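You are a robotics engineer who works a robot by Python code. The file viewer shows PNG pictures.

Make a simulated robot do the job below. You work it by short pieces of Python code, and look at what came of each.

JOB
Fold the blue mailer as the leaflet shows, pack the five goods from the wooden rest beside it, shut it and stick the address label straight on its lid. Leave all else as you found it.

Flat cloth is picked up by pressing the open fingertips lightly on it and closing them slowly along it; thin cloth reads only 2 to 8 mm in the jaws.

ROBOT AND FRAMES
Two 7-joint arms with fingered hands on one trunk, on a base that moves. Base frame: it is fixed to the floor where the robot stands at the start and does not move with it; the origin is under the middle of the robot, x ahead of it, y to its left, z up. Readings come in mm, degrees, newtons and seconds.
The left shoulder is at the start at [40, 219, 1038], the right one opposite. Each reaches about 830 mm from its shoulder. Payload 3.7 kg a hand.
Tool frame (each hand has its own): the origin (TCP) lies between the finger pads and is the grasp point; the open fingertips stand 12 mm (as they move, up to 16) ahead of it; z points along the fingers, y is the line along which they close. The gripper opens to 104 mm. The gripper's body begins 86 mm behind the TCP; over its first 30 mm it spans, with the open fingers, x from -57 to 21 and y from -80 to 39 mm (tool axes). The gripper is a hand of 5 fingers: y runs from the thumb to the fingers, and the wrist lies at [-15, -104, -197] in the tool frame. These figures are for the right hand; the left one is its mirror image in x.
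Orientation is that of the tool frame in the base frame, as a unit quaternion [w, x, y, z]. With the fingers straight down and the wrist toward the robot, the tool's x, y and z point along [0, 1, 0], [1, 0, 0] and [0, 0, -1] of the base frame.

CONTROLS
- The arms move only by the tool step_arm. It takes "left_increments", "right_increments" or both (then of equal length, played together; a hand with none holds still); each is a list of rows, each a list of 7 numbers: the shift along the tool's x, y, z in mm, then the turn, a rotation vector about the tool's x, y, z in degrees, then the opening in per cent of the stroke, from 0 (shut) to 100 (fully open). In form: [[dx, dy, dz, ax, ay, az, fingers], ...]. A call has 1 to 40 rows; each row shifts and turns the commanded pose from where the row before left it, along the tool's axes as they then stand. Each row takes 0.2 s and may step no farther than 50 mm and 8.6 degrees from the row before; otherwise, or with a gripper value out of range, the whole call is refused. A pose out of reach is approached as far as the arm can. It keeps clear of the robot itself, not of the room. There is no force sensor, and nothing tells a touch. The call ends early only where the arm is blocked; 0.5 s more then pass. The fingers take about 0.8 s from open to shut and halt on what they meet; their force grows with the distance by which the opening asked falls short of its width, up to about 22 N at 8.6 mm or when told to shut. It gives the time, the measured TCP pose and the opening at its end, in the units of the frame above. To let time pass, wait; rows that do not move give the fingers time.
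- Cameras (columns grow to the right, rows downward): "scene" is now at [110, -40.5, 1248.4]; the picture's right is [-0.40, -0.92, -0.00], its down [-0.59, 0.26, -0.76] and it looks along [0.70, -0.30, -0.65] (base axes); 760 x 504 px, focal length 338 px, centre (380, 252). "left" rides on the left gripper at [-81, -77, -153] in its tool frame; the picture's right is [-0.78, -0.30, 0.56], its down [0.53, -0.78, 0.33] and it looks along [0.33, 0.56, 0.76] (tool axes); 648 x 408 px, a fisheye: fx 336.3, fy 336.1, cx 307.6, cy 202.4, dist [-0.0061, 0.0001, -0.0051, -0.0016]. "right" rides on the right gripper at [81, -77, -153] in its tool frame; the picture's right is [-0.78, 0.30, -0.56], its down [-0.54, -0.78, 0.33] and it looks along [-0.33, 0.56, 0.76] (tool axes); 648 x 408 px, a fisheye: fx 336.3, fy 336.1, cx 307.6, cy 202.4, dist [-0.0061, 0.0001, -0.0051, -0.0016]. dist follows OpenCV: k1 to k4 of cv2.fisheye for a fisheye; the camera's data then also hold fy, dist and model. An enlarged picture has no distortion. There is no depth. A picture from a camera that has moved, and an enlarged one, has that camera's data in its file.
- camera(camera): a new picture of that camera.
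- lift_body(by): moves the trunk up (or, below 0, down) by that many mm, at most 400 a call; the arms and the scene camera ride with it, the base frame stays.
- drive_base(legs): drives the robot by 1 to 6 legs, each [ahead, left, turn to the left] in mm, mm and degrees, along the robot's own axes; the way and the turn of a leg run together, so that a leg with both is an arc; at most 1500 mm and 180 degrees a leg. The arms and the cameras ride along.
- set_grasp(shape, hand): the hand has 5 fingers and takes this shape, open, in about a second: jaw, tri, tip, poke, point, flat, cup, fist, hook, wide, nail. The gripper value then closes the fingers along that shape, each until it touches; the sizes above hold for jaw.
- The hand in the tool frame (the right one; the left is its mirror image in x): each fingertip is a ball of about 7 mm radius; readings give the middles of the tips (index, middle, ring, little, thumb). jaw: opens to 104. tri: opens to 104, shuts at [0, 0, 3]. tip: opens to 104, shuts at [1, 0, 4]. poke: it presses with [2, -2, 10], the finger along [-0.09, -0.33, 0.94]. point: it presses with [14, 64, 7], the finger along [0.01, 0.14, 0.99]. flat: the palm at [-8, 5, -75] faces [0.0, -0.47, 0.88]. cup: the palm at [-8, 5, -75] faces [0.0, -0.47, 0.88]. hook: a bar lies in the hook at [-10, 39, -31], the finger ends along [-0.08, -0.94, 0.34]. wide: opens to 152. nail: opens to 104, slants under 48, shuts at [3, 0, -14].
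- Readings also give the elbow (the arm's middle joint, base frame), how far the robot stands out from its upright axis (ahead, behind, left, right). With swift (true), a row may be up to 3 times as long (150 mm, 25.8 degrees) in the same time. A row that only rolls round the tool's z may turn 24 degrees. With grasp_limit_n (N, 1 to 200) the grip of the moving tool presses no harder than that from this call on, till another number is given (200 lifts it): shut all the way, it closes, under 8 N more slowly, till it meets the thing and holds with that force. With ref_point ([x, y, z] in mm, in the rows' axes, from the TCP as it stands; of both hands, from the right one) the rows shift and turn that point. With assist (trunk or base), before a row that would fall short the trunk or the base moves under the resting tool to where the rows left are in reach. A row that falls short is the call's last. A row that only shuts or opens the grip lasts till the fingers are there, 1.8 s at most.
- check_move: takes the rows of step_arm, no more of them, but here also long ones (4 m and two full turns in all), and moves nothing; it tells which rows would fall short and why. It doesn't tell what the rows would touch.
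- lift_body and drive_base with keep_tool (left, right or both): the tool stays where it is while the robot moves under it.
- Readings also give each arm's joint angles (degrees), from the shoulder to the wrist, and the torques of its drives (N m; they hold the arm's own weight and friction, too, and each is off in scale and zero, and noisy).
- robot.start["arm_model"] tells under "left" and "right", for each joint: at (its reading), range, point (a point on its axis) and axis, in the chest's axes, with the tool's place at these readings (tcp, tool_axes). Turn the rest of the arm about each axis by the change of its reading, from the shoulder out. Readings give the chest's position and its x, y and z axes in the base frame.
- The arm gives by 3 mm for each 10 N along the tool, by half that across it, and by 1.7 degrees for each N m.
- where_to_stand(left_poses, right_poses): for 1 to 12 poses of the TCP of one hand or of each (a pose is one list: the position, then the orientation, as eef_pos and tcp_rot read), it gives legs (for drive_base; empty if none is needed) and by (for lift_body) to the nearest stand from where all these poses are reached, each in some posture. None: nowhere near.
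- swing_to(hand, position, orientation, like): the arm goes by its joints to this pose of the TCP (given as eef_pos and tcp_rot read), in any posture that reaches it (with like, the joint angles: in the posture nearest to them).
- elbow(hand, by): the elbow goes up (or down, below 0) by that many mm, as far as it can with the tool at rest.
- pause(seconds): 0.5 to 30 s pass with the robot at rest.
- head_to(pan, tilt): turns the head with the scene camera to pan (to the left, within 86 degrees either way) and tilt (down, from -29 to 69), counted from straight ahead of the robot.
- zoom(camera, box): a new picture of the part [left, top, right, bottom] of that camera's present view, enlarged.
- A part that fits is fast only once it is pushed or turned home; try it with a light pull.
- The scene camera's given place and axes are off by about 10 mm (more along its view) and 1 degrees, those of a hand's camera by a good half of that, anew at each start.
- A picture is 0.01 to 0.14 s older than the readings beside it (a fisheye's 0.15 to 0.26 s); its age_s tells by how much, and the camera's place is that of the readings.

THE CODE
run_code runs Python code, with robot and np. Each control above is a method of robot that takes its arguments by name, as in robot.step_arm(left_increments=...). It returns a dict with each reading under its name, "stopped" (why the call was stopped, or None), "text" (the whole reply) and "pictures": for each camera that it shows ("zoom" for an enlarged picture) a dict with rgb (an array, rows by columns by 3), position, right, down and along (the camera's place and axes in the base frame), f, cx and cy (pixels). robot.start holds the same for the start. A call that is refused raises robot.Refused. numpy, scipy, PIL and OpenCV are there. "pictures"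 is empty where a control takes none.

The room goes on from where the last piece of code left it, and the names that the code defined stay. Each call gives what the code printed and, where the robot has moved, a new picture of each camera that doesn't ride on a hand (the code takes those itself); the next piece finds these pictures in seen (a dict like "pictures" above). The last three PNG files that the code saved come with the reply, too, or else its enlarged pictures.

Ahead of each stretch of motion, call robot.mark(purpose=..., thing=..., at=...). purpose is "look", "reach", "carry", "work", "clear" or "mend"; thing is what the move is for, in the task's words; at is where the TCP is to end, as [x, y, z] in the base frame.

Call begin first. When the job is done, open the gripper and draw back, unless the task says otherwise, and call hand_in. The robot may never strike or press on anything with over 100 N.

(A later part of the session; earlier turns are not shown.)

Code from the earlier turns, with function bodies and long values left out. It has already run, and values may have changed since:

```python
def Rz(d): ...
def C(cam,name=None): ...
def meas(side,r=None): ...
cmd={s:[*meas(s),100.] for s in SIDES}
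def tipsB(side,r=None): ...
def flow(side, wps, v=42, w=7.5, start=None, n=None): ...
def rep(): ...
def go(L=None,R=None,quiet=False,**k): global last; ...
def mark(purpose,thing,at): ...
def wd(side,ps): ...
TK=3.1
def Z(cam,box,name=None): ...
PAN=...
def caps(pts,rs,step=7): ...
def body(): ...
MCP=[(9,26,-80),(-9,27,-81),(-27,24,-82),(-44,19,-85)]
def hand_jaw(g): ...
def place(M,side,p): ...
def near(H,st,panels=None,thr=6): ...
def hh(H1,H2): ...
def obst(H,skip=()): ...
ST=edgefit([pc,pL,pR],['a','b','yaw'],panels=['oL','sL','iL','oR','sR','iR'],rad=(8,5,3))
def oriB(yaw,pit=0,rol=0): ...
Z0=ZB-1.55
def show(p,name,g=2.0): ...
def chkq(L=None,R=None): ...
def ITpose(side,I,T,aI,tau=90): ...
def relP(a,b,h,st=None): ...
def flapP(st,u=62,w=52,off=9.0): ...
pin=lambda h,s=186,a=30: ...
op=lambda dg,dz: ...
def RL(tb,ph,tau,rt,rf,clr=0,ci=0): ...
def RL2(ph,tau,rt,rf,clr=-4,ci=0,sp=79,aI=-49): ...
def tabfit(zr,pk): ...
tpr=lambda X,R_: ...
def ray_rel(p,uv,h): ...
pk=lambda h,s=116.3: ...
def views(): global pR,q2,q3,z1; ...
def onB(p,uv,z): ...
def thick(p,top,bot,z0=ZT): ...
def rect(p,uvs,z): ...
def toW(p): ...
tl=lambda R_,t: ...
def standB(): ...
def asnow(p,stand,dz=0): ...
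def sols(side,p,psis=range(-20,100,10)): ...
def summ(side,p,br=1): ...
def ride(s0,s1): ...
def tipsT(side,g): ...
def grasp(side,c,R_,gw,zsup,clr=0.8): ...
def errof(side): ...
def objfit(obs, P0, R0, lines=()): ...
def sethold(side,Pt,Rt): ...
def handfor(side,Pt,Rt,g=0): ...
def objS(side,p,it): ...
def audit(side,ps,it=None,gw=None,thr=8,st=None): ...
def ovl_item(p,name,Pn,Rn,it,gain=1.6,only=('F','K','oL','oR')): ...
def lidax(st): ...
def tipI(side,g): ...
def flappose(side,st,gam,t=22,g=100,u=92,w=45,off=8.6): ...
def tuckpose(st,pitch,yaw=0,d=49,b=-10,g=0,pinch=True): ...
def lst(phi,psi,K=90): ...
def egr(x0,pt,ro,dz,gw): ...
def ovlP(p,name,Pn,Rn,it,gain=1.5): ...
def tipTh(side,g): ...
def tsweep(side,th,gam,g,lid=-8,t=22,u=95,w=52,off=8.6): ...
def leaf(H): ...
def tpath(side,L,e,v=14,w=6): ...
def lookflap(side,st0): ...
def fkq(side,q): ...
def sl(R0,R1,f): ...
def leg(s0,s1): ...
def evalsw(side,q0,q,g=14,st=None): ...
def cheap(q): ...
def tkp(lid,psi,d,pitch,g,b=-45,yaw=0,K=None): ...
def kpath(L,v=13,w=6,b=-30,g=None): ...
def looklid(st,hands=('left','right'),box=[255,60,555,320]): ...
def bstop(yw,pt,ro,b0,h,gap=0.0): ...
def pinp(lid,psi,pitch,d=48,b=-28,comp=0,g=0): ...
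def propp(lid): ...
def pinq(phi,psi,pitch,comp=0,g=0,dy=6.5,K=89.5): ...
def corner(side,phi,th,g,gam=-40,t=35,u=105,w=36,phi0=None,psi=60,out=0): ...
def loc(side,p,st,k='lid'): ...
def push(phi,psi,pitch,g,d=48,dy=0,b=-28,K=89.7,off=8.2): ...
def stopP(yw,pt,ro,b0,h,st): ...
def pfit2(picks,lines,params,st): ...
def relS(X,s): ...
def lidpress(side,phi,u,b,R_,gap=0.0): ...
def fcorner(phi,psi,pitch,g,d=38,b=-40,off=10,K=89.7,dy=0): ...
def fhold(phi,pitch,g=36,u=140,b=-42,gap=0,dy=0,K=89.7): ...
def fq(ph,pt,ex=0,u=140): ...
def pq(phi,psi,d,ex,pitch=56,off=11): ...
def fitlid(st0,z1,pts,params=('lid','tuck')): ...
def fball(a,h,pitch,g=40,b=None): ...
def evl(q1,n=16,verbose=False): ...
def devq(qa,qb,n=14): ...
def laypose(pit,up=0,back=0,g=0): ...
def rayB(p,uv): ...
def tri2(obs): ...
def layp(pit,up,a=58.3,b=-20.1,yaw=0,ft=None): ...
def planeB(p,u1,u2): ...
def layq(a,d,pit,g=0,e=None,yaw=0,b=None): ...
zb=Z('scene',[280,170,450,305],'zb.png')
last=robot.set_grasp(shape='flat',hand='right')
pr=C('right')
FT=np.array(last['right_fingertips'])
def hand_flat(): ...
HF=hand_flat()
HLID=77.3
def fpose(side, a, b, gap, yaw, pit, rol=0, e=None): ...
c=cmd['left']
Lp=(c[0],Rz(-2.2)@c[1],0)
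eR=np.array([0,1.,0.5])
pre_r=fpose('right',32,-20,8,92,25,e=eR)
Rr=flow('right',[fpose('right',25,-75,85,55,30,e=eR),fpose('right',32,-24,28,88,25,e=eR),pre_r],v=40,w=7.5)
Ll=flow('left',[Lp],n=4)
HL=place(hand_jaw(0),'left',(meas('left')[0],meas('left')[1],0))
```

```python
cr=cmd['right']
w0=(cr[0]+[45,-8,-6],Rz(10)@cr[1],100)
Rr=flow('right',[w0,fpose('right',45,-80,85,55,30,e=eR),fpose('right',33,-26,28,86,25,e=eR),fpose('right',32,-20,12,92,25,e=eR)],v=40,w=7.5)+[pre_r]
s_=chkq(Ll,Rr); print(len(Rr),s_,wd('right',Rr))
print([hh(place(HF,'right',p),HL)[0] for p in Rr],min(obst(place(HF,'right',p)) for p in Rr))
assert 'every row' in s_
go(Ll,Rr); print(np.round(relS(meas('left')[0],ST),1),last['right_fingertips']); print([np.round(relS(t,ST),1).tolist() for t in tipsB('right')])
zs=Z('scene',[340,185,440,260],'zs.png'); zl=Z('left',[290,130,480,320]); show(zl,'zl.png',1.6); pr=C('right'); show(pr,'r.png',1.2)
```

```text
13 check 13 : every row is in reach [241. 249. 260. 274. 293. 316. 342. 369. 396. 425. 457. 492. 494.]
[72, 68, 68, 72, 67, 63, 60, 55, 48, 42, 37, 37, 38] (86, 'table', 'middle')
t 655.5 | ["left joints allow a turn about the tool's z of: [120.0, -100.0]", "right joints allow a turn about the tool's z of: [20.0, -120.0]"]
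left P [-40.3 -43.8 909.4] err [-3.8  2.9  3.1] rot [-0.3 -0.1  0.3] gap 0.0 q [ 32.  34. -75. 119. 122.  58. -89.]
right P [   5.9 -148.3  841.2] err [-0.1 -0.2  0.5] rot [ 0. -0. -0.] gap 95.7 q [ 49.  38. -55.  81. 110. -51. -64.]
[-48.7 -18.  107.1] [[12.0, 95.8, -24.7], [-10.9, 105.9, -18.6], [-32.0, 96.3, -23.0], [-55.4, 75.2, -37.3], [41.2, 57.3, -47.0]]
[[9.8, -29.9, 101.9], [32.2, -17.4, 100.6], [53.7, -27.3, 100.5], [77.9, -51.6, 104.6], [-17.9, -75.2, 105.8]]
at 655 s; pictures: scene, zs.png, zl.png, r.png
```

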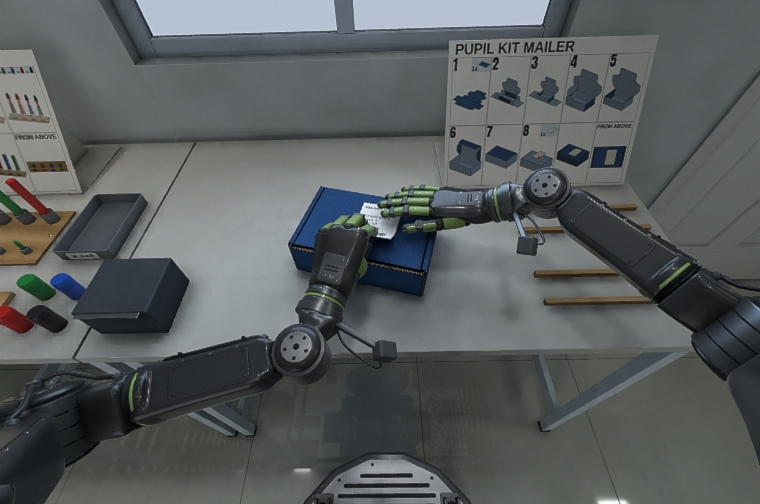

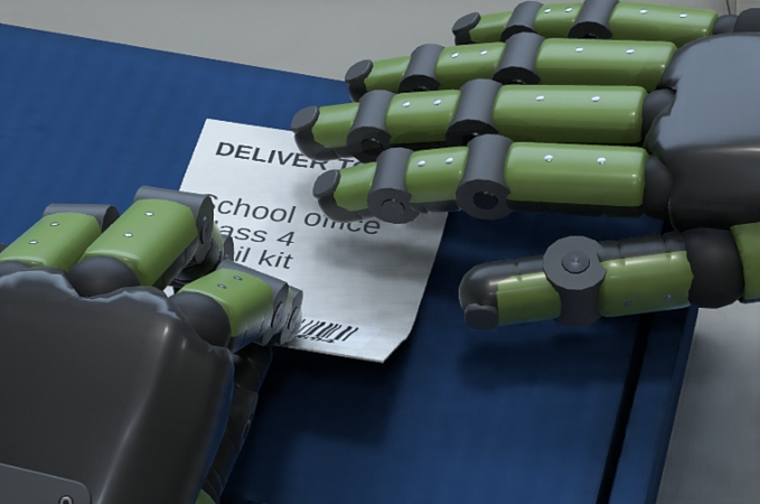

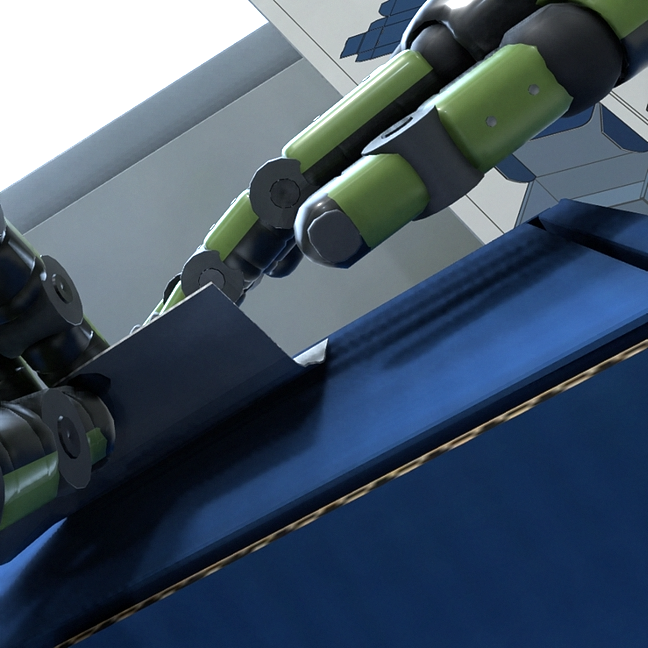

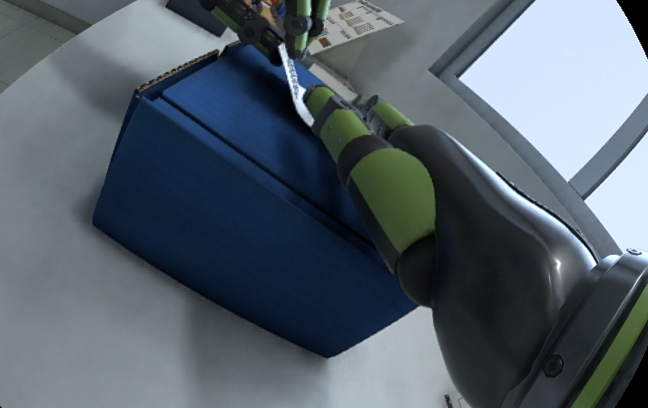

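```python
FT=np.array(last['right_fingertips']); HF=hand_flat()
zs=Z('scene',[355,195,410,245],'zs.png')
def edgefit(p,u1,u2,half=7,n=24,h=77.3,sign=1):
    # bright/dark edge between two rough pixels -> line in the box frame
    from scipy.ndimage import map_coordinates,gaussian_filter
    g=gaussian_filter(p['rgb'].astype(float)[...,0],1.0); u1=np.array(u1,float);u2=np.array(u2,float); t=(u2-u1)/np.linalg.norm(u2-u1); nn=np.array([-t[1],t[0]]); pts=[]
    s=np.arange(-half,half+.01,0.25)
    for f in np.linspace(0,1,n):
        c=u1+(u2-u1)*f; v=map_coordinates(g,[c[1]+s*nn[1],c[0]+s*nn[0]],order=1); d=np.abs(np.gradient(v)); w=np.maximum(d-0.6*d.max(),0); k=(w*s).sum()/w.sum()
        pts.append(relS(onB(p,c+k*nn,Z0+h),ST)[:2])
    pts=np.array(pts); m=pts.mean(0); v=np.linalg.svd(pts-m)[2]; ang=(np.degrees(np.arctan2(v[0][1],v[0][0]))+45)%90-45
    return m.round(1),round(float(ang),2),round(float(np.std((pts-m)@v[1])),2),round(float(np.linalg.norm(pts[0]-pts[-1])))
```

```text
at 655 s; pictures: zs.png
```

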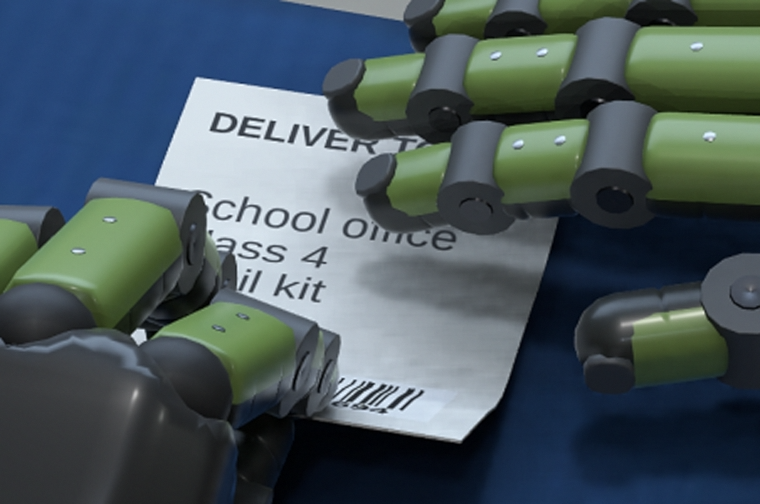

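```python
print('far',edgefit(zs,(202,78.5),(318,95)))
print('left',edgefit(zs,(194,83),(157,178)))
print('right',edgefit(zs,(556,225),(532,305)))
print('FL',np.round(relS(onB(zs,(196.5,77.5),Z0+77.3),ST),1))
zb=Z('scene',[280,170,450,305],'zb.png')
print('back',edgefit(zb,(240,64.5),(470,101.5),half=4))
zl=Z('left',[290,130,480,320]); X,r=tri2([(zs,(462,442)),(zl,(213,283))]); print('NR',np.round(relS(X,ST),1),r)
print('FR ray',[np.round(relS(o+d*t,ST),1) for o,d in [rayB(zl,(328,338))] for t in (275,280,285)])
```

```text
far (array([56.6,  9.8]), 1.85, 0.04, 23)
left (array([40.9, 22.3]), 1.68, 0.03, 27)
right (array([ 23.3, -54.9]), 0.9, 0.06, 21)
FL [56.  22.5 77.3]
back (array([81.6, 43.4]), 0.53, 0.67, 130)
NR [-49.4 -56.4 109.4] [0.7, 0.7]
FR ray [array([ 48.3, -54. ,  80.1]), array([ 53.2, -53.4,  79.5]), array([ 58.1, -52.7,  78.9])]
at 655 s; pictures: zb.png
```

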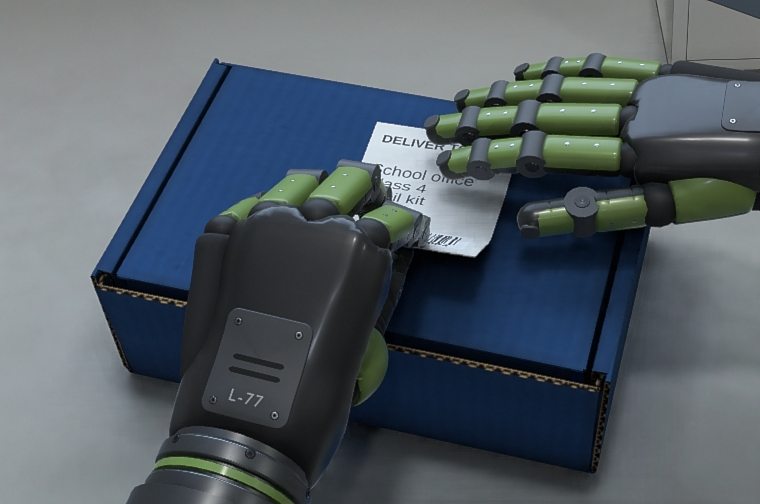

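```python
for n,uv in [('BL',(229,64)),('FL',(116,274)),('FR',(587,370))]: print(n,np.round(relS(onB(zb,uv,Z0+77),ST),1))
mark('carry','address label',meas('left')[0])
c=cmd['left']; Lp=(c[0]+Rz(ST['yaw'])@np.array([0.3,-2.8,0]),Rz(-2.0)@c[1],0)
go(flow('left',[Lp],n=2)); print(np.round(relS(meas('left')[0],ST),1))
zs=Z('scene',[355,195,410,245],'zs.png'); zl=Z('left',[290,170,440,320]); show(zl,'zl.png',1.8)
```

```text
BL [ 80.9 115.8  77. ]
FL [-74.6 113.8  77. ]
FR [ -74.5 -114.7   77. ]
t 656.4 | ["left joints allow a turn about the tool's z of: [120.0, -100.0]"]
left P [-41.1 -47.4 907.7] err [-4.   2.   1.4] rot [-0.3 -0.   0.2] gap 0.0 q [ 32.  35. -75. 119. 123.  56. -88.]
right P [   7.  -149.4  840.2] err [ 0.9 -1.3 -0.5] rot [-0.   0.  -0.2] gap 95.7 q [ 49.  38. -55.  81. 110. -51. -64.]
[-48.4 -21.6 105.4]
at 656 s; pictures: scene, zs.png, zl.png
```

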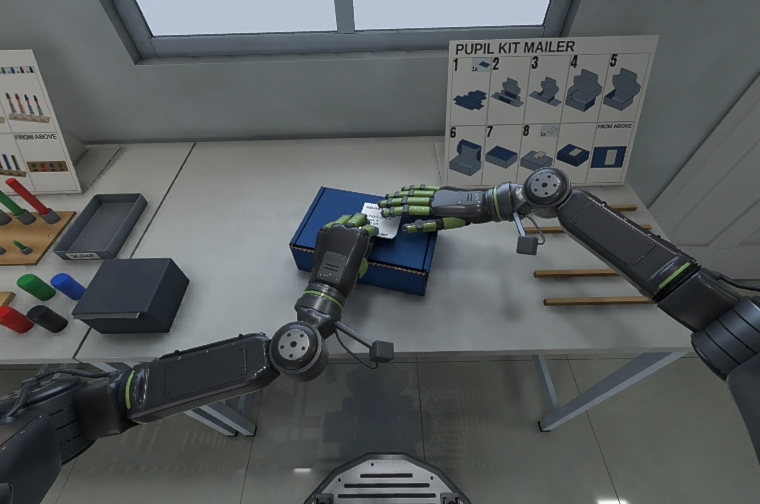

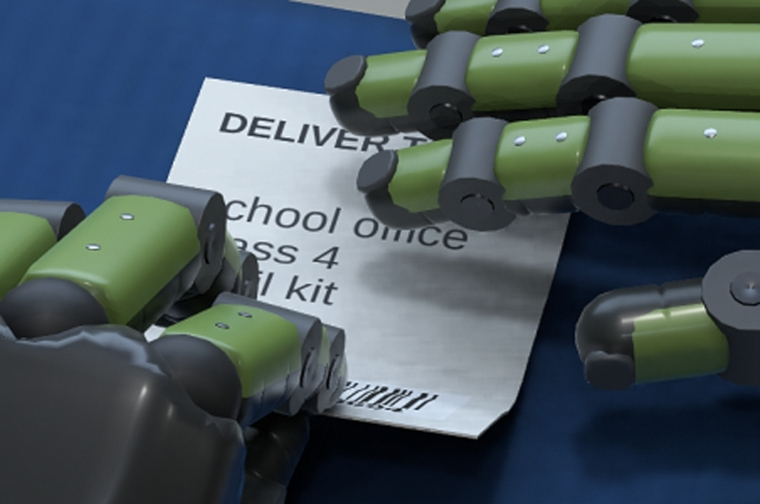

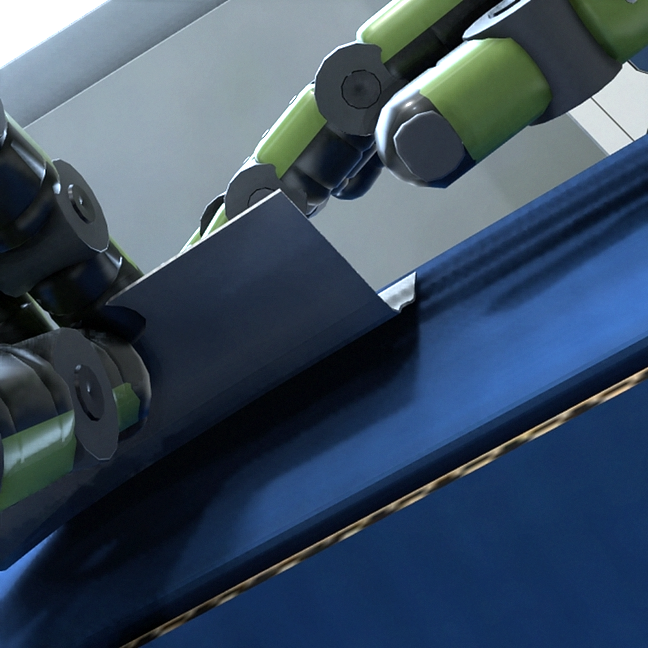

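```python
print('far',edgefit(zs,(211,78.5),(318,93.5)))
print('left',edgefit(zs,(203,83),(167,175)))
print('right',edgefit(zs,(567,222),(543,305)))
print('FL',np.round(relS(onB(zs,(205.5,77.5),Z0+77.3),ST),1))
X,r=tri2([(zs,(476,438)),(zl,(280,189))]); print('NR',np.round(relS(X,ST),1),r)
zb=Z('scene',[280,170,450,305],'zb.png')
print('back',edgefit(zb,(245,66),(465,101),half=4))
print('lid left',edgefit(zb,(226,76),(124,262),half=2.5)); print('lid right',edgefit(zb,(615,255),(591,360),half=2.5))
```

```text
far (array([57. ,  9.2]), 2.15, 0.04, 21)
left (array([41.8, 20.7]), 2.02, 0.03, 26)
right (array([ 24.2, -56.7]), 1.62, 0.04, 22)
FL [56.4 21.  77.3]
NR [-47.5 -58.6 109.1] [0.3, 0.3]
back (array([81.7, 43.6]), 0.56, 0.27, 125)
lid left (array([ -0.6, 113.8]), 0.24, 0.2, 138)
lid right (array([ -37.5, -115.8]), 0.45, 0.04, 64)
at 656 s; pictures: zb.png
```

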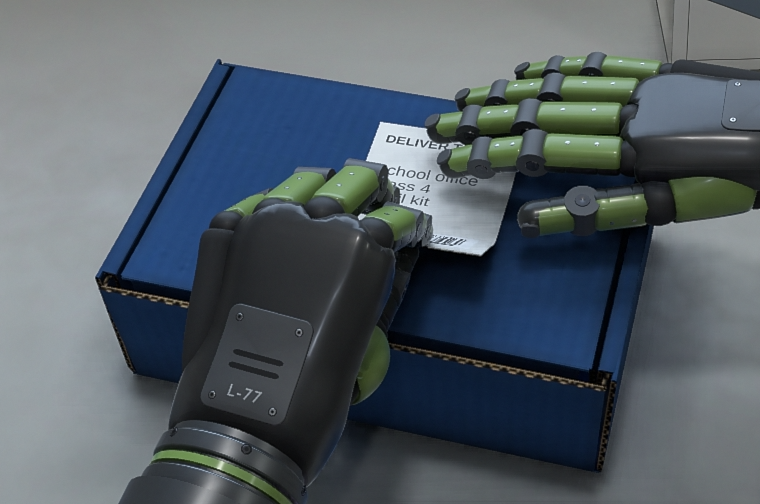

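```python
ST['b']-=1.3; ST['yaw']+=0.3
mark('work','press the address label down',relP(32,-18,40))
cr=cmd['right']; e0=errof('right')
Rr=[(cr[0]+[0,0,-d],cr[1],100) for d in (8,13,16,18)]
go(None,Rr); print(last['right_fingertips']); print([np.round(relS(t,ST),1).tolist() for t in tipsB('right')], errof('right')-e0)
zs=Z('scene',[340,185,440,260],'zs.png'); zl=Z('left',[290,130,480,320]); show(zl,'zl.png',1.6)
```

```text
t 657.6 | ["right joints allow a turn about the tool's z of: [20.0, -120.0]"]
left P [-41.2 -47.6 907.8] err [-4.2  1.9  1.5] rot [-0.3  0.1  0.2] gap 0.0 q [ 32.  35. -75. 119. 123.  56. -88.]
right P [   5.7 -148.2  824.4] err [-0.3 -0.1  1.7] rot [ 0.2 -0.1 -0.3] gap 95.7 q [ 47.  37. -55.  79. 111. -50. -66.]
[[11.8, 96.4, -26.0], [-10.7, 107.4, -19.7], [-32.3, 98.1, -24.4], [-55.4, 75.2, -37.3], [41.2, 57.3, -47.0]]
[[9.5, -28.8, 86.7], [31.7, -15.6, 85.7], [53.6, -25.5, 86.0], [77.3, -51.2, 87.9], [-18.8, -73.9, 89.1]] [-1.3  1.1  2.2]
at 658 s; pictures: scene, zs.png, zl.png
```

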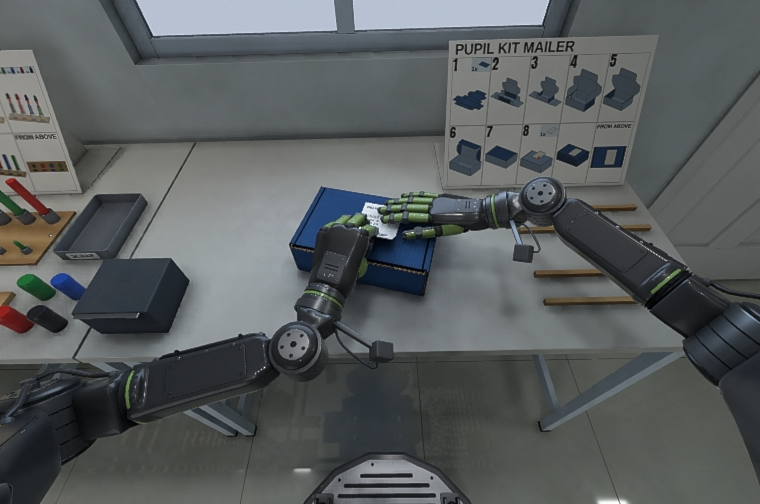

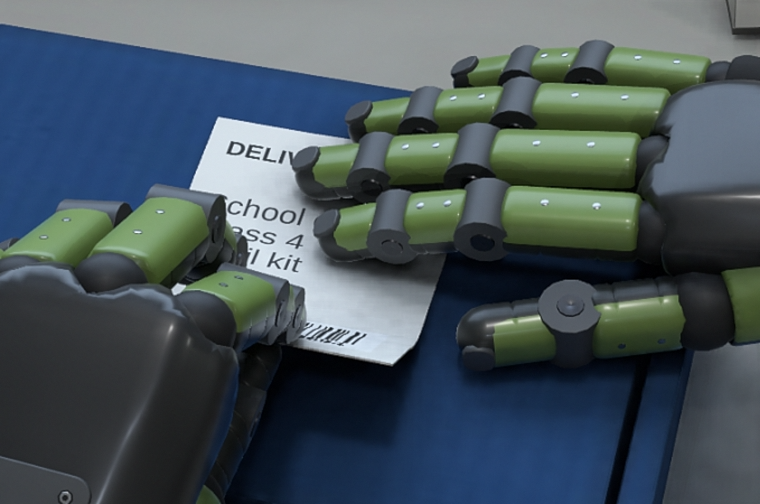

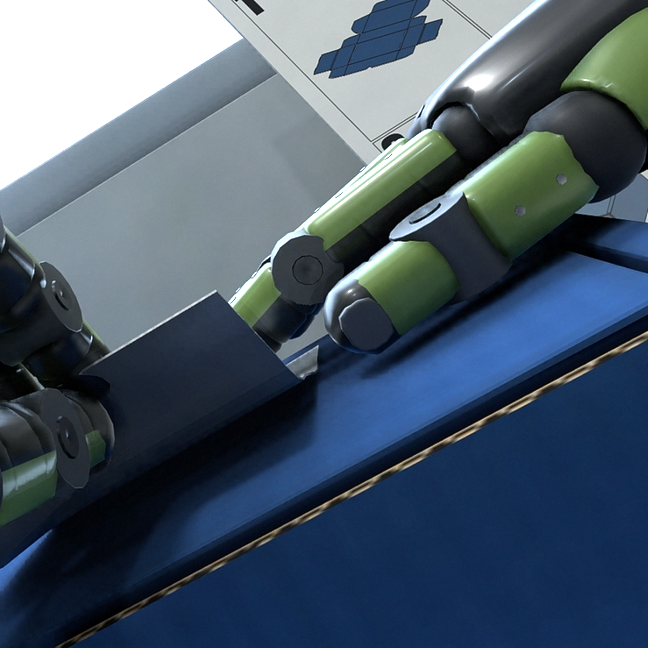

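```python
c=cmd['left']; fa_=Rz(ST['yaw'])@np.array([1.,0,0]); fb_=Rz(ST['yaw'])@np.array([0,1.,0])
mark('clear','address label',c[0]-45*fa_+[0,0,15])
Ll=[(c[0]+[0,0,3]-0.5*fa_,c[1],12),(c[0]+[0,0,6]-1.5*fa_,c[1],22),(c[0]+[0,0,7]-2*fa_,c[1],22),(c[0]+[0,0,8]-9*fa_,c[1],22),(c[0]+[0,0,10]-22*fa_,c[1],22),(c[0]+[0,0,15]-40*fa_+6*fb_,c[1],22)]
e=errof('left')
print([near(place(hand_jaw(p[2]),'left',(p[0]+e,p[1],0)),ST,thr=60)[0][:3] for p in Ll],chkq(Ll))
cr=cmd['right']; Rr=[(cr[0]+[0,0,-1.2],cr[1],100)]
go(Ll,Rr); print(last['left_fingertips'],last['right_fingertips'])
zs=Z('scene',[340,185,440,260],'zs.png'); zl=Z('left',[290,130,480,320]); show(zl,'zl.png',1.6); pr=C('right'); show(pr,'r.png',1.2)
```

```text
[(8.2, 'F', 'thumb'), (7.4, 'lid', 'thumb'), (8.4, 'lid', 'thumb'), (9.3, 'F', 'thumb'), (10.3, 'F', 'thumb'), (18.7, 'F', 'thumb')] check 6 : every row is in reach
t 659.3 | ["left joints allow a turn about the tool's z of: [120.0, -100.0]", "right joints allow a turn about the tool's z of: [20.0, -120.0]"]
left P [-76.3 -30.9 924.7] err [-2.3  2.   3.4] rot [-0.2  0.2  0.1] gap 23.6 q [ 29.  40. -75. 127. 122.  59. -90.]
right P [   5.7 -147.9  824. ] err [-0.4  0.2  2.5] rot [ 0.4  0.  -0.1] gap 95.7 q [ 47.  37. -54.  78. 111. -51. -67.]
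[[-6.7, 19.5, 4.4], [11.0, 17.5, 3.5], [27.0, 18.8, 0.0], [43.0, 20.9, -11.8], [0.1, -20.0, 2.7]] [[11.4, 95.0, -23.4], [-10.8, 106.1, -18.8], [-32.3, 98.1, -24.4], [-55.4, 75.2, -37.3], [41.2, 57.3, -47.0]]
at 659 s; pictures: scene, zs.png, zl.png, r.png
```

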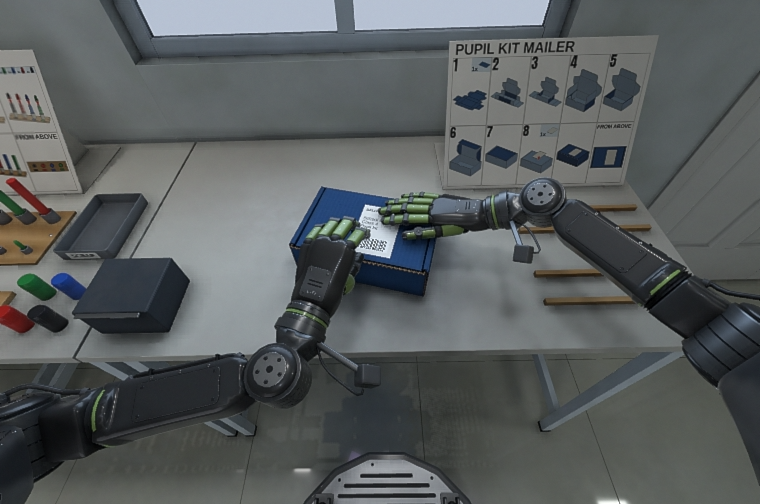

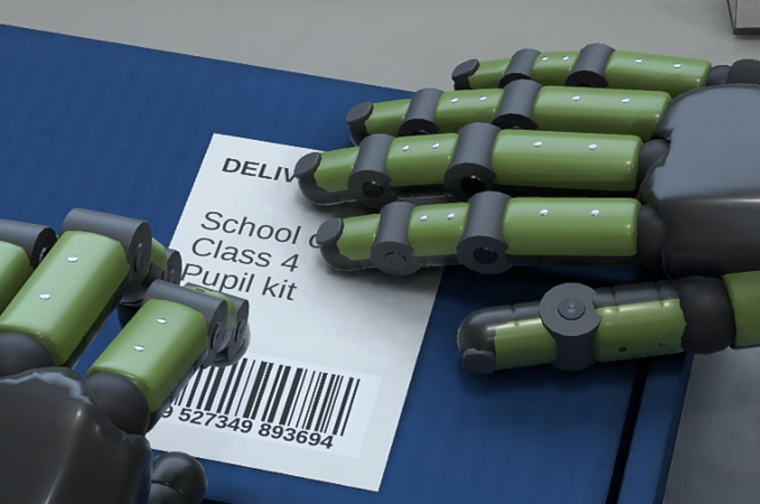

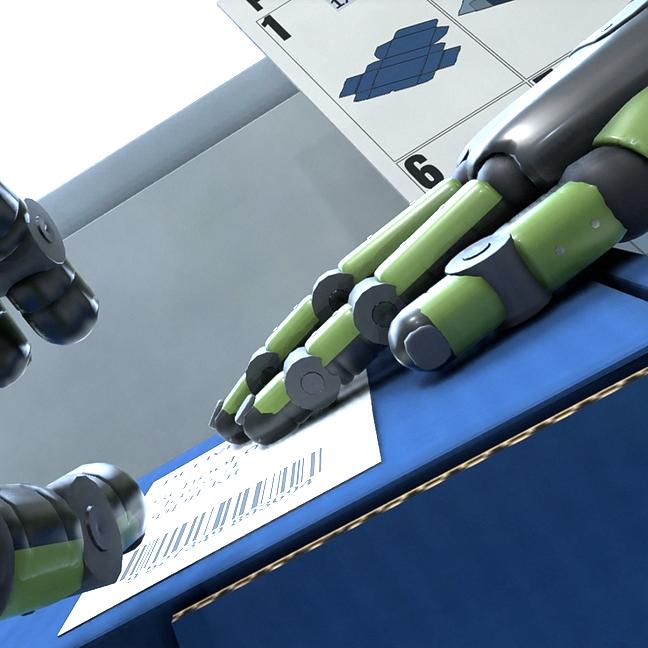

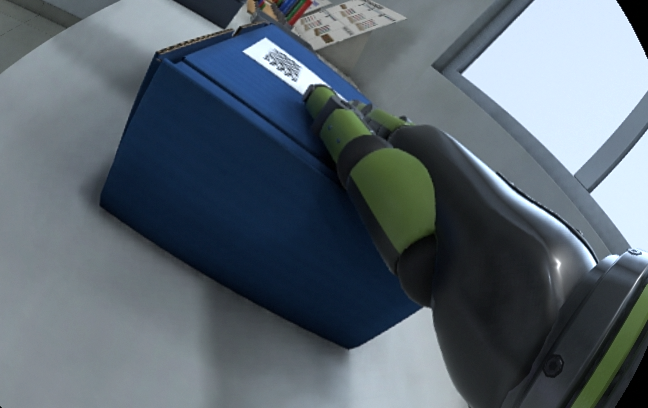

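```python
print([np.round(relS(t,ST),1).tolist() for t in tipsB('right')])
print('far',edgefit(zs,(218,134),(292,145),half=4))
print('left',edgefit(zs,(211,138),(172,240),half=4))
print('right',edgefit(zs,(440,275),(381,485),half=4))
print('near',edgefit(zs,(215,461),(372,490),half=4))
for n,uv in [('FL',(213.5,133)),('NR',(379,491.5))]: print(n,np.round(relS(onB(zs,uv,Z0+77.3),ST),1))
for n,uv in [('NR',(381,462)),('NL',(57,636))]: print(n,np.round(relS(onB(zl,uv,Z0+77.3),ST),1))
X,r=tri2([(zs,(379,491.5)),(zl,(381,462))]); print('NR',np.round(relS(X,ST),1),r)
zb=Z('scene',[280,170,450,305],'zb.png')
print('back',edgefit(zb,(245,66),(465,101),half=4))
print('lid left',edgefit(zb,(226,76),(160,197),half=2.5)); print('lid right',edgefit(zb,(611,270),(591,360),half=2.5))
```

```text
[[9.8, -29.0, 83.6], [31.6, -16.4, 84.2], [53.4, -25.4, 85.8], [77.2, -51.0, 87.6], [-18.8, -73.9, 88.9]]
far (array([50.5,  7.9]), 0.5, 0.04, 22)
left (array([26.8, 20.1]), 0.84, 0.03, 42)
right (array([-27.3, -57. ]), 0.67, 0.04, 75)
near (array([-66.2, -35.3]), 0.39, 0.04, 42)
FL [50.2 20.4 77.3]
NR [-66.  -57.9  77.3]
NR [-64.3 -55.2  77.3]
NL [-64.1  22.5  77.3]
NR [-66.3 -56.7  77.7] [1.2, 1.2]
back (array([81.1, 44.5]), 0.01, 0.06, 125)
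lid left (array([ 23.2, 115.8]), -0.12, 0.1, 94)
lid right (array([ -43.5, -114.2]), 0.42, 0.06, 54)
at 659 s; pictures: zb.png
```

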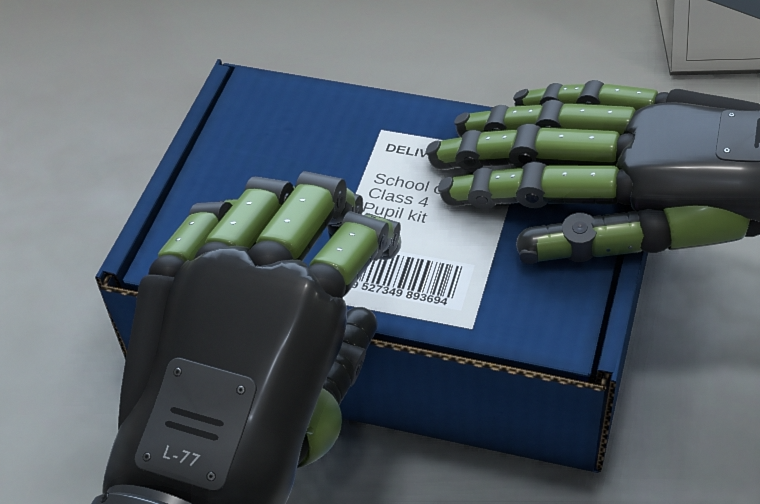

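```python
def fpose(side,a,b,gap,yaw,pit,rol=0,e=None):
    R_=oriB(yaw,pit,rol); t=FT[1]*([-1,1,1] if side=='left' else [1,1,1])
    return (relP(a,b,HLID+7.2+gap)-R_@t-(np.zeros(3) if e is None else e),R_,100)
HRn=place(HF,'right',(meas('right')[0],meas('right')[1],0))
for yw in (-30,-45,-60):
    p=fpose('left',15,68,0,yw,24); H=place(HF,'left',p)
    print(yw,hh(H,HRn),obst(H),near(H,ST,thr=6)[:6],wd('left',[p])); print('   ',[np.round(relS(p[0]+p[1]@(t*[-1,1,1]),ST),0).tolist() for t in FT])
    for s in sols('left',p,range(0,100,20)):
        if s[1][5]>0: print('     ',s)
    L=flow('left',[fpose('left',0,55,45,yw*0.7,33),p]); print('   ',len(L),chkq(L))
pc=(meas('left')[0],meas('left')[1],0); H=place(HF,'left',pc); print('flat here',hh(H,HRn),near(H,ST,thr=40)[:2])
```

```text
-30 (63, 'index', 'middle') (78, 'table', 'ring') [(-2.5, 'lid', 'middle', [221, 68], 'out'), (-2.4, 'lid', 'ring', [219, 92], 'out'), (-0.9, 'lid', 'index', [242, 54], 'out'), (0.2, 'oL', 'little', [6, 202], 'out'), (0.2, 'sL', 'little', [6, 202], 'out'), (1.8, 'iL', 'little', [6, 208], 'in')] [391.]
    [[-7.0, 54.0, 86.0], [15.0, 68.0, 84.0], [16.0, 92.0, 85.0], [6.0, 124.0, 89.0], [-60.0, 51.0, 91.0]]
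      (0, array([  11,    2,    9,  108, -133,   78,  133]), 25)
      (20, array([  10,   17,   -3,  108, -126,   65,  145]), 27)
      (40, array([  13,   33,  -17,  108, -121,   51,  155]), 17)
      (60, array([  22,   47,  -36,  108, -119,   36,  167]), 5)
    6 check 6 : every row is in reach
-45 (69, 'middle', 'middle') (54, 'disp', 'wrist') [(-2.5, 'lid', 'middle', [221, 68], 'out'), (-2.4, 'lid', 'ring', [213, 90], 'out'), (-0.9, 'lid', 'index', [245, 60], 'out'), (0.2, 'oL', 'little', [21, 202], 'out'), (0.2, 'sL', 'little', [21, 202], 'out'), (2.0, 'iL', 'little', [21, 208], 'in')] [447.]
    [[-10.0, 60.0, 86.0], [15.0, 68.0, 84.0], [22.0, 90.0, 85.0], [21.0, 125.0, 89.0], [-61.0, 71.0, 91.0]]
      (0, array([  21,    5,   13,   94, -123,   89,  119]), 26)
      (20, array([  19,   19,   -1,   94, -111,   76,  126]), 39)
      (40, array([ 22,  33, -17,  94, -99,  61, 130]), 42)
      (60, array([ 30,  45, -36,  94, -86,  46, 131]), 41)
      (80, array([ 46,  55, -63,  94, -69,  31, 126]), 46)
    8 check 8 : every row is in reach
-60 (69, 'middle', 'middle') (50, 'disp', 'wrist') [(-2.5, 'lid', 'middle', [221, 68], 'out'), (-2.4, 'lid', 'ring', [208, 88], 'out'), (-0.9, 'lid', 'index', [247, 67], 'out'), (-0.0, 'sL', 'little', [36, 206], 'out'), (0.4, 'iL', 'little', [36, 208], 'in'), (0.7, 'oL', 'little', [36, 202], 'in')] [510.]
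    [[-11.0, 67.0, 86.0], [15.0, 68.0, 84.0], [28.0, 88.0, 85.0], [36.0, 121.0, 89.0], [-58.0, 90.0, 91.0]]
      (0, array([  32,    8,   12,   74, -118,   99,  106]), 16)
      (20, array([  32,   20,   -4,   74, -102,   87,  110]), 28)
      (40, array([ 34,  31, -21,  74, -86,  74, 111]), 41)
      (60, array([ 42,  41, -42,  74, -70,  62, 108]), 53)
      (80, array([ 55,  48, -68,  74, -50,  51, 101]), 64)
    9 check 9 : every row is in reach
flat here (119, 'thumb', 'thumb') []
at 659 s; pictures: scene
```

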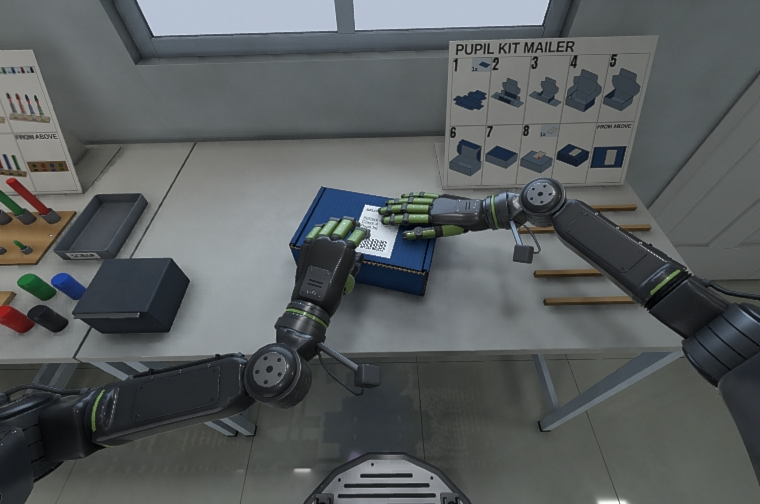

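```python
eL=errof('left'); gH=48
def lball(a,b,h,pit,g=gH,yaw=0,e=None):
    R_=oriB(yaw,pit); return (relP(a,b,h)-R_@np.array([2.5,7.5+0.515*g,3.9])-(eL if e is None else e),R_,g)
for pit in (48,52,56):
    p=lball(-60,72,88,pit,e=np.zeros(3)); H=place(hand_jaw(gH),'left',p)
    print(pit,near(H,ST,thr=14)[:7],obst(H),summ('left',p,1)); print('   ',[np.round(relS(p[0]+p[1]@t,ST),0).tolist() for t in tipsT('left',gH)])
Ll=flow('left',[lball(-70,35,128,56,42),lball(-63,68,104,52),lball(-61,72,93,51)],v=26)
print(len(Ll),chkq(Ll))
for p in Ll:
    H=place(hand_jaw(p[2]),'left',(p[0]+eL,p[1],0)); print(near(H,ST,thr=40)[:2],hh(H,HRn))
```

```text
48 [(2.4, 'lid', 'middle', [296, 81], 'out'), (2.6, 'lid', 'index', [296, 64], 'out'), (5.7, 'lid', 'ring', [298, 97], 'out'), (9.4, 'tuck', 'index', [310, 64], 'in'), (9.5, 'tuck', 'middle', [310, 81], 'in'), (10.2, 'tuck', 'ring', [310, 97], 'in'), (11.8, 'dL', 'ring', [298, 112], 'in')] (34, 'table', 'thumb') psi -20..90 e.g. 40 [0, 34, -35, 125, 145, 36, -120]
    [[-60.0, 64.0, 88.0], [-60.0, 80.0, 88.0], [-62.0, 97.0, 91.0], [-104.0, 70.0, 40.0]]
52 [(2.4, 'lid', 'middle', [296, 81], 'out'), (2.5, 'lid', 'index', [296, 64], 'out'), (5.5, 'lid', 'ring', [298, 97], 'out'), (9.4, 'tuck', 'index', [310, 64], 'in'), (9.5, 'tuck', 'middle', [310, 81], 'in'), (9.9, 'tuck', 'ring', [310, 97], 'in'), (10.8, 'F', 'thumb', [-118, 69], 'out')] (31, 'table', 'thumb') psi -20..90 e.g. 30 [-6, 26, -27, 122, 142, 26, -123]
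    [[-60.0, 64.0, 88.0], [-60.0, 80.0, 88.0], [-62.0, 97.0, 91.0], [-101.0, 70.0, 37.0]]
56 [(2.4, 'lid', 'middle', [296, 81], 'out'), (2.5, 'lid', 'index', [296, 64], 'out'), (5.3, 'lid', 'ring', [299, 97], 'out'), (7.3, 'F', 'thumb', [-115, 70], 'out'), (9.4, 'tuck', 'index', [310, 64], 'in'), (9.4, 'tuck', 'middle', [310, 81], 'in'), (9.7, 'tuck', 'ring', [310, 97], 'in')] (28, 'table', 'thumb') psi -20..90 e.g. 30 [-7, 26, -28, 120, 126, 22, -109]
    [[-60.0, 64.0, 88.0], [-60.0, 80.0, 88.0], [-62.0, 97.0, 91.0], [-97.0, 70.0, 35.0]]
4 check 4 : every row is in reach
[(13.9, 'F', 'thumb', [-157, 12], 'out'), (20.9, 'tuck', 'thumb', [310, 12], 'out')] (86, 'index', 'index')
[(12.3, 'F', 'thumb', [-157, 34], 'out'), (20.1, 'lid', 'thumb', [310, 34], 'out')] (90, 'index', 'index')
[(13.2, 'F', 'thumb', [-144, 57], 'out'), (20.4, 'tuck', 'thumb', [323, 57], 'out')] (97, 'index', 'index')
[(7.4, 'lid', 'middle', [297, 81], 'out'), (7.6, 'lid', 'index', [297, 64], 'out')] (100, 'index', 'index')
at 659 s; pictures: scene
```

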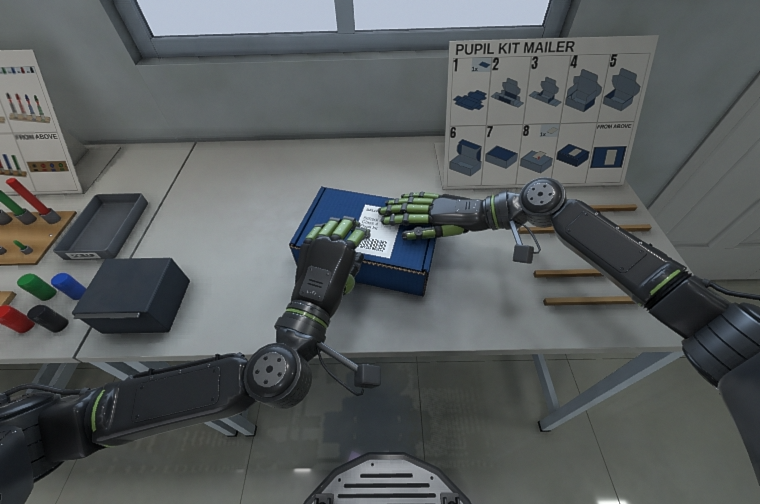

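```python
Ll=flow('left',[lball(-73,35,130,56,42),lball(-64,68,104,52),lball(-61,72,92,51)],v=20)
s_=chkq(Ll); assert 'every row' in s_
mark('reach','blue mailer, to hold it still',Ll[-1][0])
go(Ll); print([np.round(relS(t,ST),1).tolist() for t in tipsB('left')],last['left_fingertips'])
zb=Z('scene',[280,170,450,305],'zb.png'); pl=C('left'); show(pl,'l.png',1.4)
```

```text
t 660.9 | ["left joints allow a turn about the tool's z of: [110.0, -130.0]"]
left P [-51.   48.8 871.4] err [-2.1  2.4  3.1] rot [-0.1 -0.2  0.1] gap 48.6 q [ 29.  51. -73. 124. 128.  55. -83.]
right P [   7.9 -148.9  821.8] err [ 1.8 -0.8  0.3] rot [ 0.1 -0.1 -0.1] gap 0.0 q [ 47.  37. -54.  78. 111. -50. -67.]
[[-61.4, 63.6, 90.0], [-60.7, 81.1, 91.6], [-64.0, 96.8, 94.1], [-72.2, 113.3, 103.7], [-102.6, 70.0, 41.6]] [[-6.4, 30.5, 4.7], [11.1, 32.3, 4.3], [26.8, 32.2, 0.2], [43.3, 34.6, -12.2], [0.1, -33.0, 2.9]]
at 661 s; pictures: scene, zb.png, l.png
```

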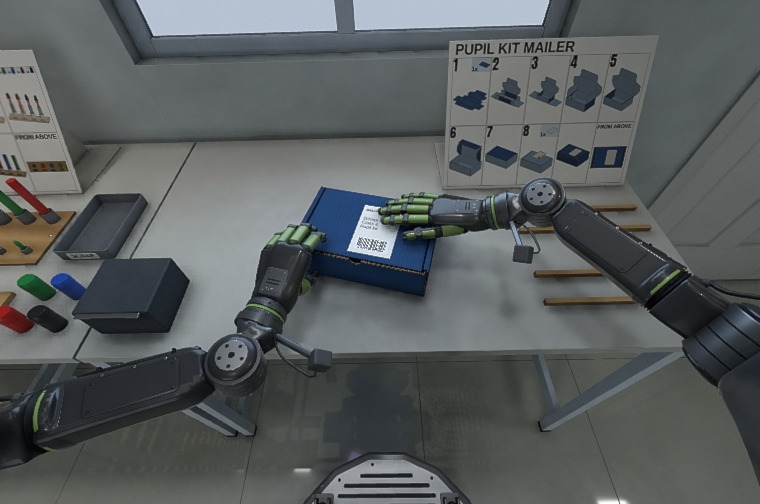

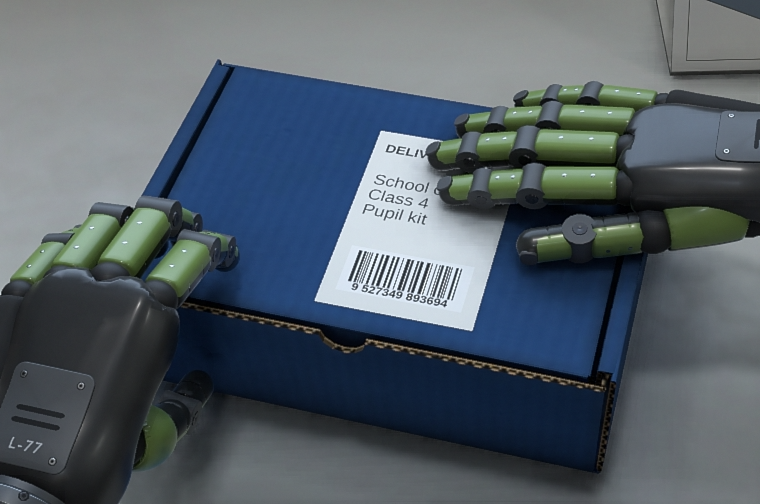

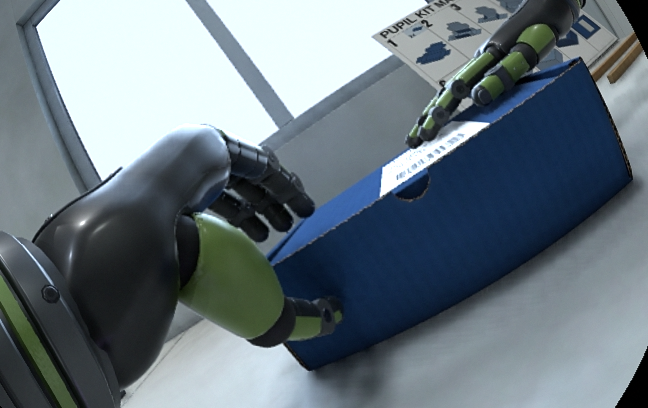

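```python
print(last['right_fingertips'],[np.round(relS(t,ST),1).tolist() for t in tipsB('right')])
for k,v in PAN.items(): print(k,v[0],np.round(v[1],1).tolist() if v[1] is not None else None,np.round(v[3],1).tolist())
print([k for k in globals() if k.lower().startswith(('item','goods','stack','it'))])
zl=Z('left',[350,100,520,220]); show(zl,'zl.png',1.3); zs=Z('scene',[335,225,445,285],'zs.png'); pr=Z('right',[130,0,380,150]); show(pr,'zr.png',1.6)
```

```text
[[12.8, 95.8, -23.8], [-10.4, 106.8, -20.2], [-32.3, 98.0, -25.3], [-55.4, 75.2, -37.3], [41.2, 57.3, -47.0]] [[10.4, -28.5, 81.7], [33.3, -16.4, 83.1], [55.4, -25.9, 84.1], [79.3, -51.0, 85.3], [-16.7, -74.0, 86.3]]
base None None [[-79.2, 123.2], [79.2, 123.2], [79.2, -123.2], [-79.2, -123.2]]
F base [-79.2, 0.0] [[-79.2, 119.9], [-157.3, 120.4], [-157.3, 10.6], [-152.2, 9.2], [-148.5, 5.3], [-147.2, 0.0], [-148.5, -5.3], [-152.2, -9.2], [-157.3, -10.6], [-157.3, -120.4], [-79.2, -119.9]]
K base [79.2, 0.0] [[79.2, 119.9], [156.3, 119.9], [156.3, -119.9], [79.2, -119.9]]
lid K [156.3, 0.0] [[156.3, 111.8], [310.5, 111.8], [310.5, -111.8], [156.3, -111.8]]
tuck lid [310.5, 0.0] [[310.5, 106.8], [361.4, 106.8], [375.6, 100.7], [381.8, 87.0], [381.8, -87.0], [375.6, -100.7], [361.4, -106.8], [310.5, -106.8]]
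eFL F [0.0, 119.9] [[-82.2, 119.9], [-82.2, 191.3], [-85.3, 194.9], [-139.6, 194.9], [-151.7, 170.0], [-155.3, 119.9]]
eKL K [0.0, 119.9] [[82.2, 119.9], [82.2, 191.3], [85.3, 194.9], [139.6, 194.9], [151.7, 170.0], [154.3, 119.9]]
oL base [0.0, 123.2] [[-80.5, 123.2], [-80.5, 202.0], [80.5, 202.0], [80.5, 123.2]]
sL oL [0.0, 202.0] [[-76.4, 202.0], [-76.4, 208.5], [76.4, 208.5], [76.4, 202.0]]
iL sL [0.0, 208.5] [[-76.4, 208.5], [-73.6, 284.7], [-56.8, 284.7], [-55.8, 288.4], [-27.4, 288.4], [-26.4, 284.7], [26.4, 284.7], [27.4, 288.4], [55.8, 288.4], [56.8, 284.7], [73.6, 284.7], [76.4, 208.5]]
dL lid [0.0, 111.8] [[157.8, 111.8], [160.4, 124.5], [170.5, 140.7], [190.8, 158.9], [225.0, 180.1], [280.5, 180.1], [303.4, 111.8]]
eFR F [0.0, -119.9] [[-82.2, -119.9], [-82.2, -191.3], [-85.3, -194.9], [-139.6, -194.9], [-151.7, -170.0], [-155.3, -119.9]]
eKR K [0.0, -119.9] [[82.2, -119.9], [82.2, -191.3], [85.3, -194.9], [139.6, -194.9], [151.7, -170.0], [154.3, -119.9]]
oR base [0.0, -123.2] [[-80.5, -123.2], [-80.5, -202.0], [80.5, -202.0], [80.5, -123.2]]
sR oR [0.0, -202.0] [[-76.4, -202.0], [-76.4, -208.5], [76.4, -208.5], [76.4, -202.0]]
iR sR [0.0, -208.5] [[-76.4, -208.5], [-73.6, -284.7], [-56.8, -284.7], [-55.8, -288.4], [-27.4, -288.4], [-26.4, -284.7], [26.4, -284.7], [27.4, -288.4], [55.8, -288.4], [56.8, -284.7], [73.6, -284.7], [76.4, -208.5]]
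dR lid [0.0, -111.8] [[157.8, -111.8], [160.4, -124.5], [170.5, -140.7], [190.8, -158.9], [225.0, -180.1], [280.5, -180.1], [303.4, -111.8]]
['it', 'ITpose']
at 661 s; pictures: zl.png, zs.png, zr.png
```

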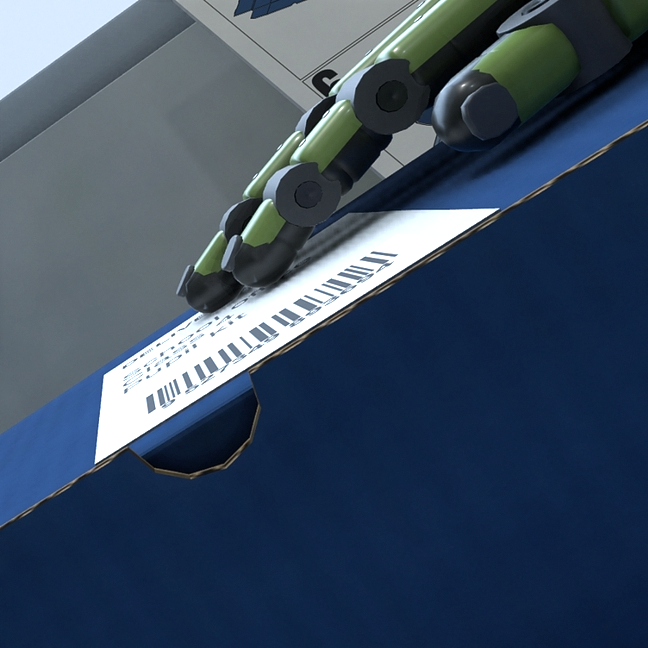

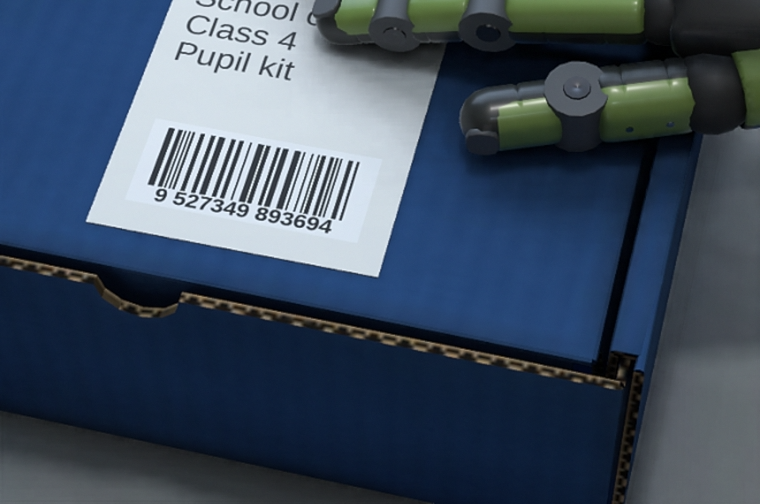

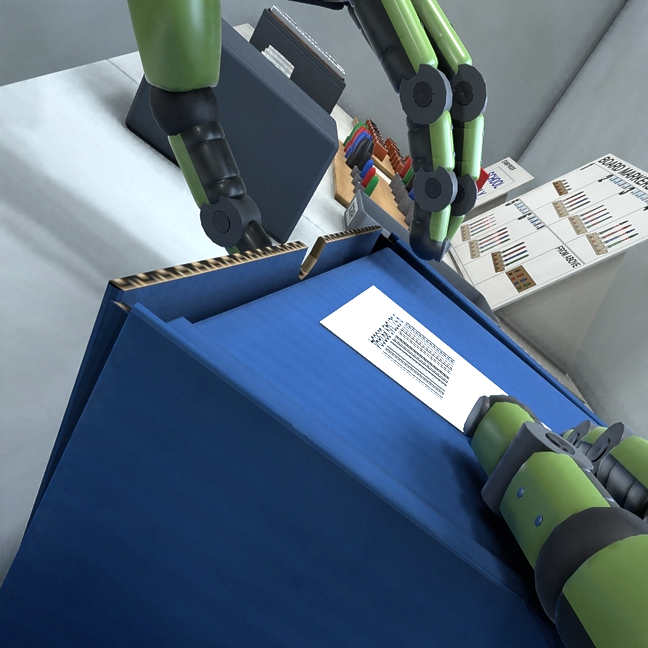

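```python
for n,o in {'NL':[(zs,(86,221.5)),(zl,(95,462)),(pr,(374,286))],'NR':[(zs,(379,276)),(zl,(499,209)),(pr,(320,321))]}.items():
    X,r=tri2(o); print(n,np.round(relS(X,ST),1),r)
    for i in range(3):
        X,r=tri2([o[j] for j in range(3) if j!=i]); print('    w/o',i,np.round(relS(X,ST),1),r)
X,r=tri2([(zb,(381,130.5)),(zl,(104,374))]); print('FL',np.round(relS(X,ST),1),r)
X,r=tri2([(zs,(181,293)),(zl,(249,372)),(pr,(305,243))]); print('notch right top',np.round(relS(X,ST),1),r)
print(TK, ITpose)
```

```text
NL [-64.5  20.4  72.8] [0.9, 3.5, 3.5]
    w/o 0 [-64.8  21.2  72.8] [3.4, 3.4]
    w/o 1 [-65.   19.   75.9] [1.1, 1.1]
    w/o 2 [-61.1  21.1  68.8] [0.0, 0.0]
NR [-63.9 -55.8  72.6] [1.7, 3.8, 3.5]
    w/o 0 [-65.2 -53.9  72.3] [3.4, 3.4]
    w/o 1 [-64.6 -57.5  76.2] [0.8, 0.8]
    w/o 2 [-59.6 -56.4  68.2] [0.0, 0.0]
FL [55.5 22.1 71.8] [0.0, 0.0]
notch right top [-83.  -10.4  75.1] [1.4, 3.9, 3.5]
3.1 <function ITpose at 0x7fc668a391c0>
at 661 s; pictures: none, as the robot has not moved
```

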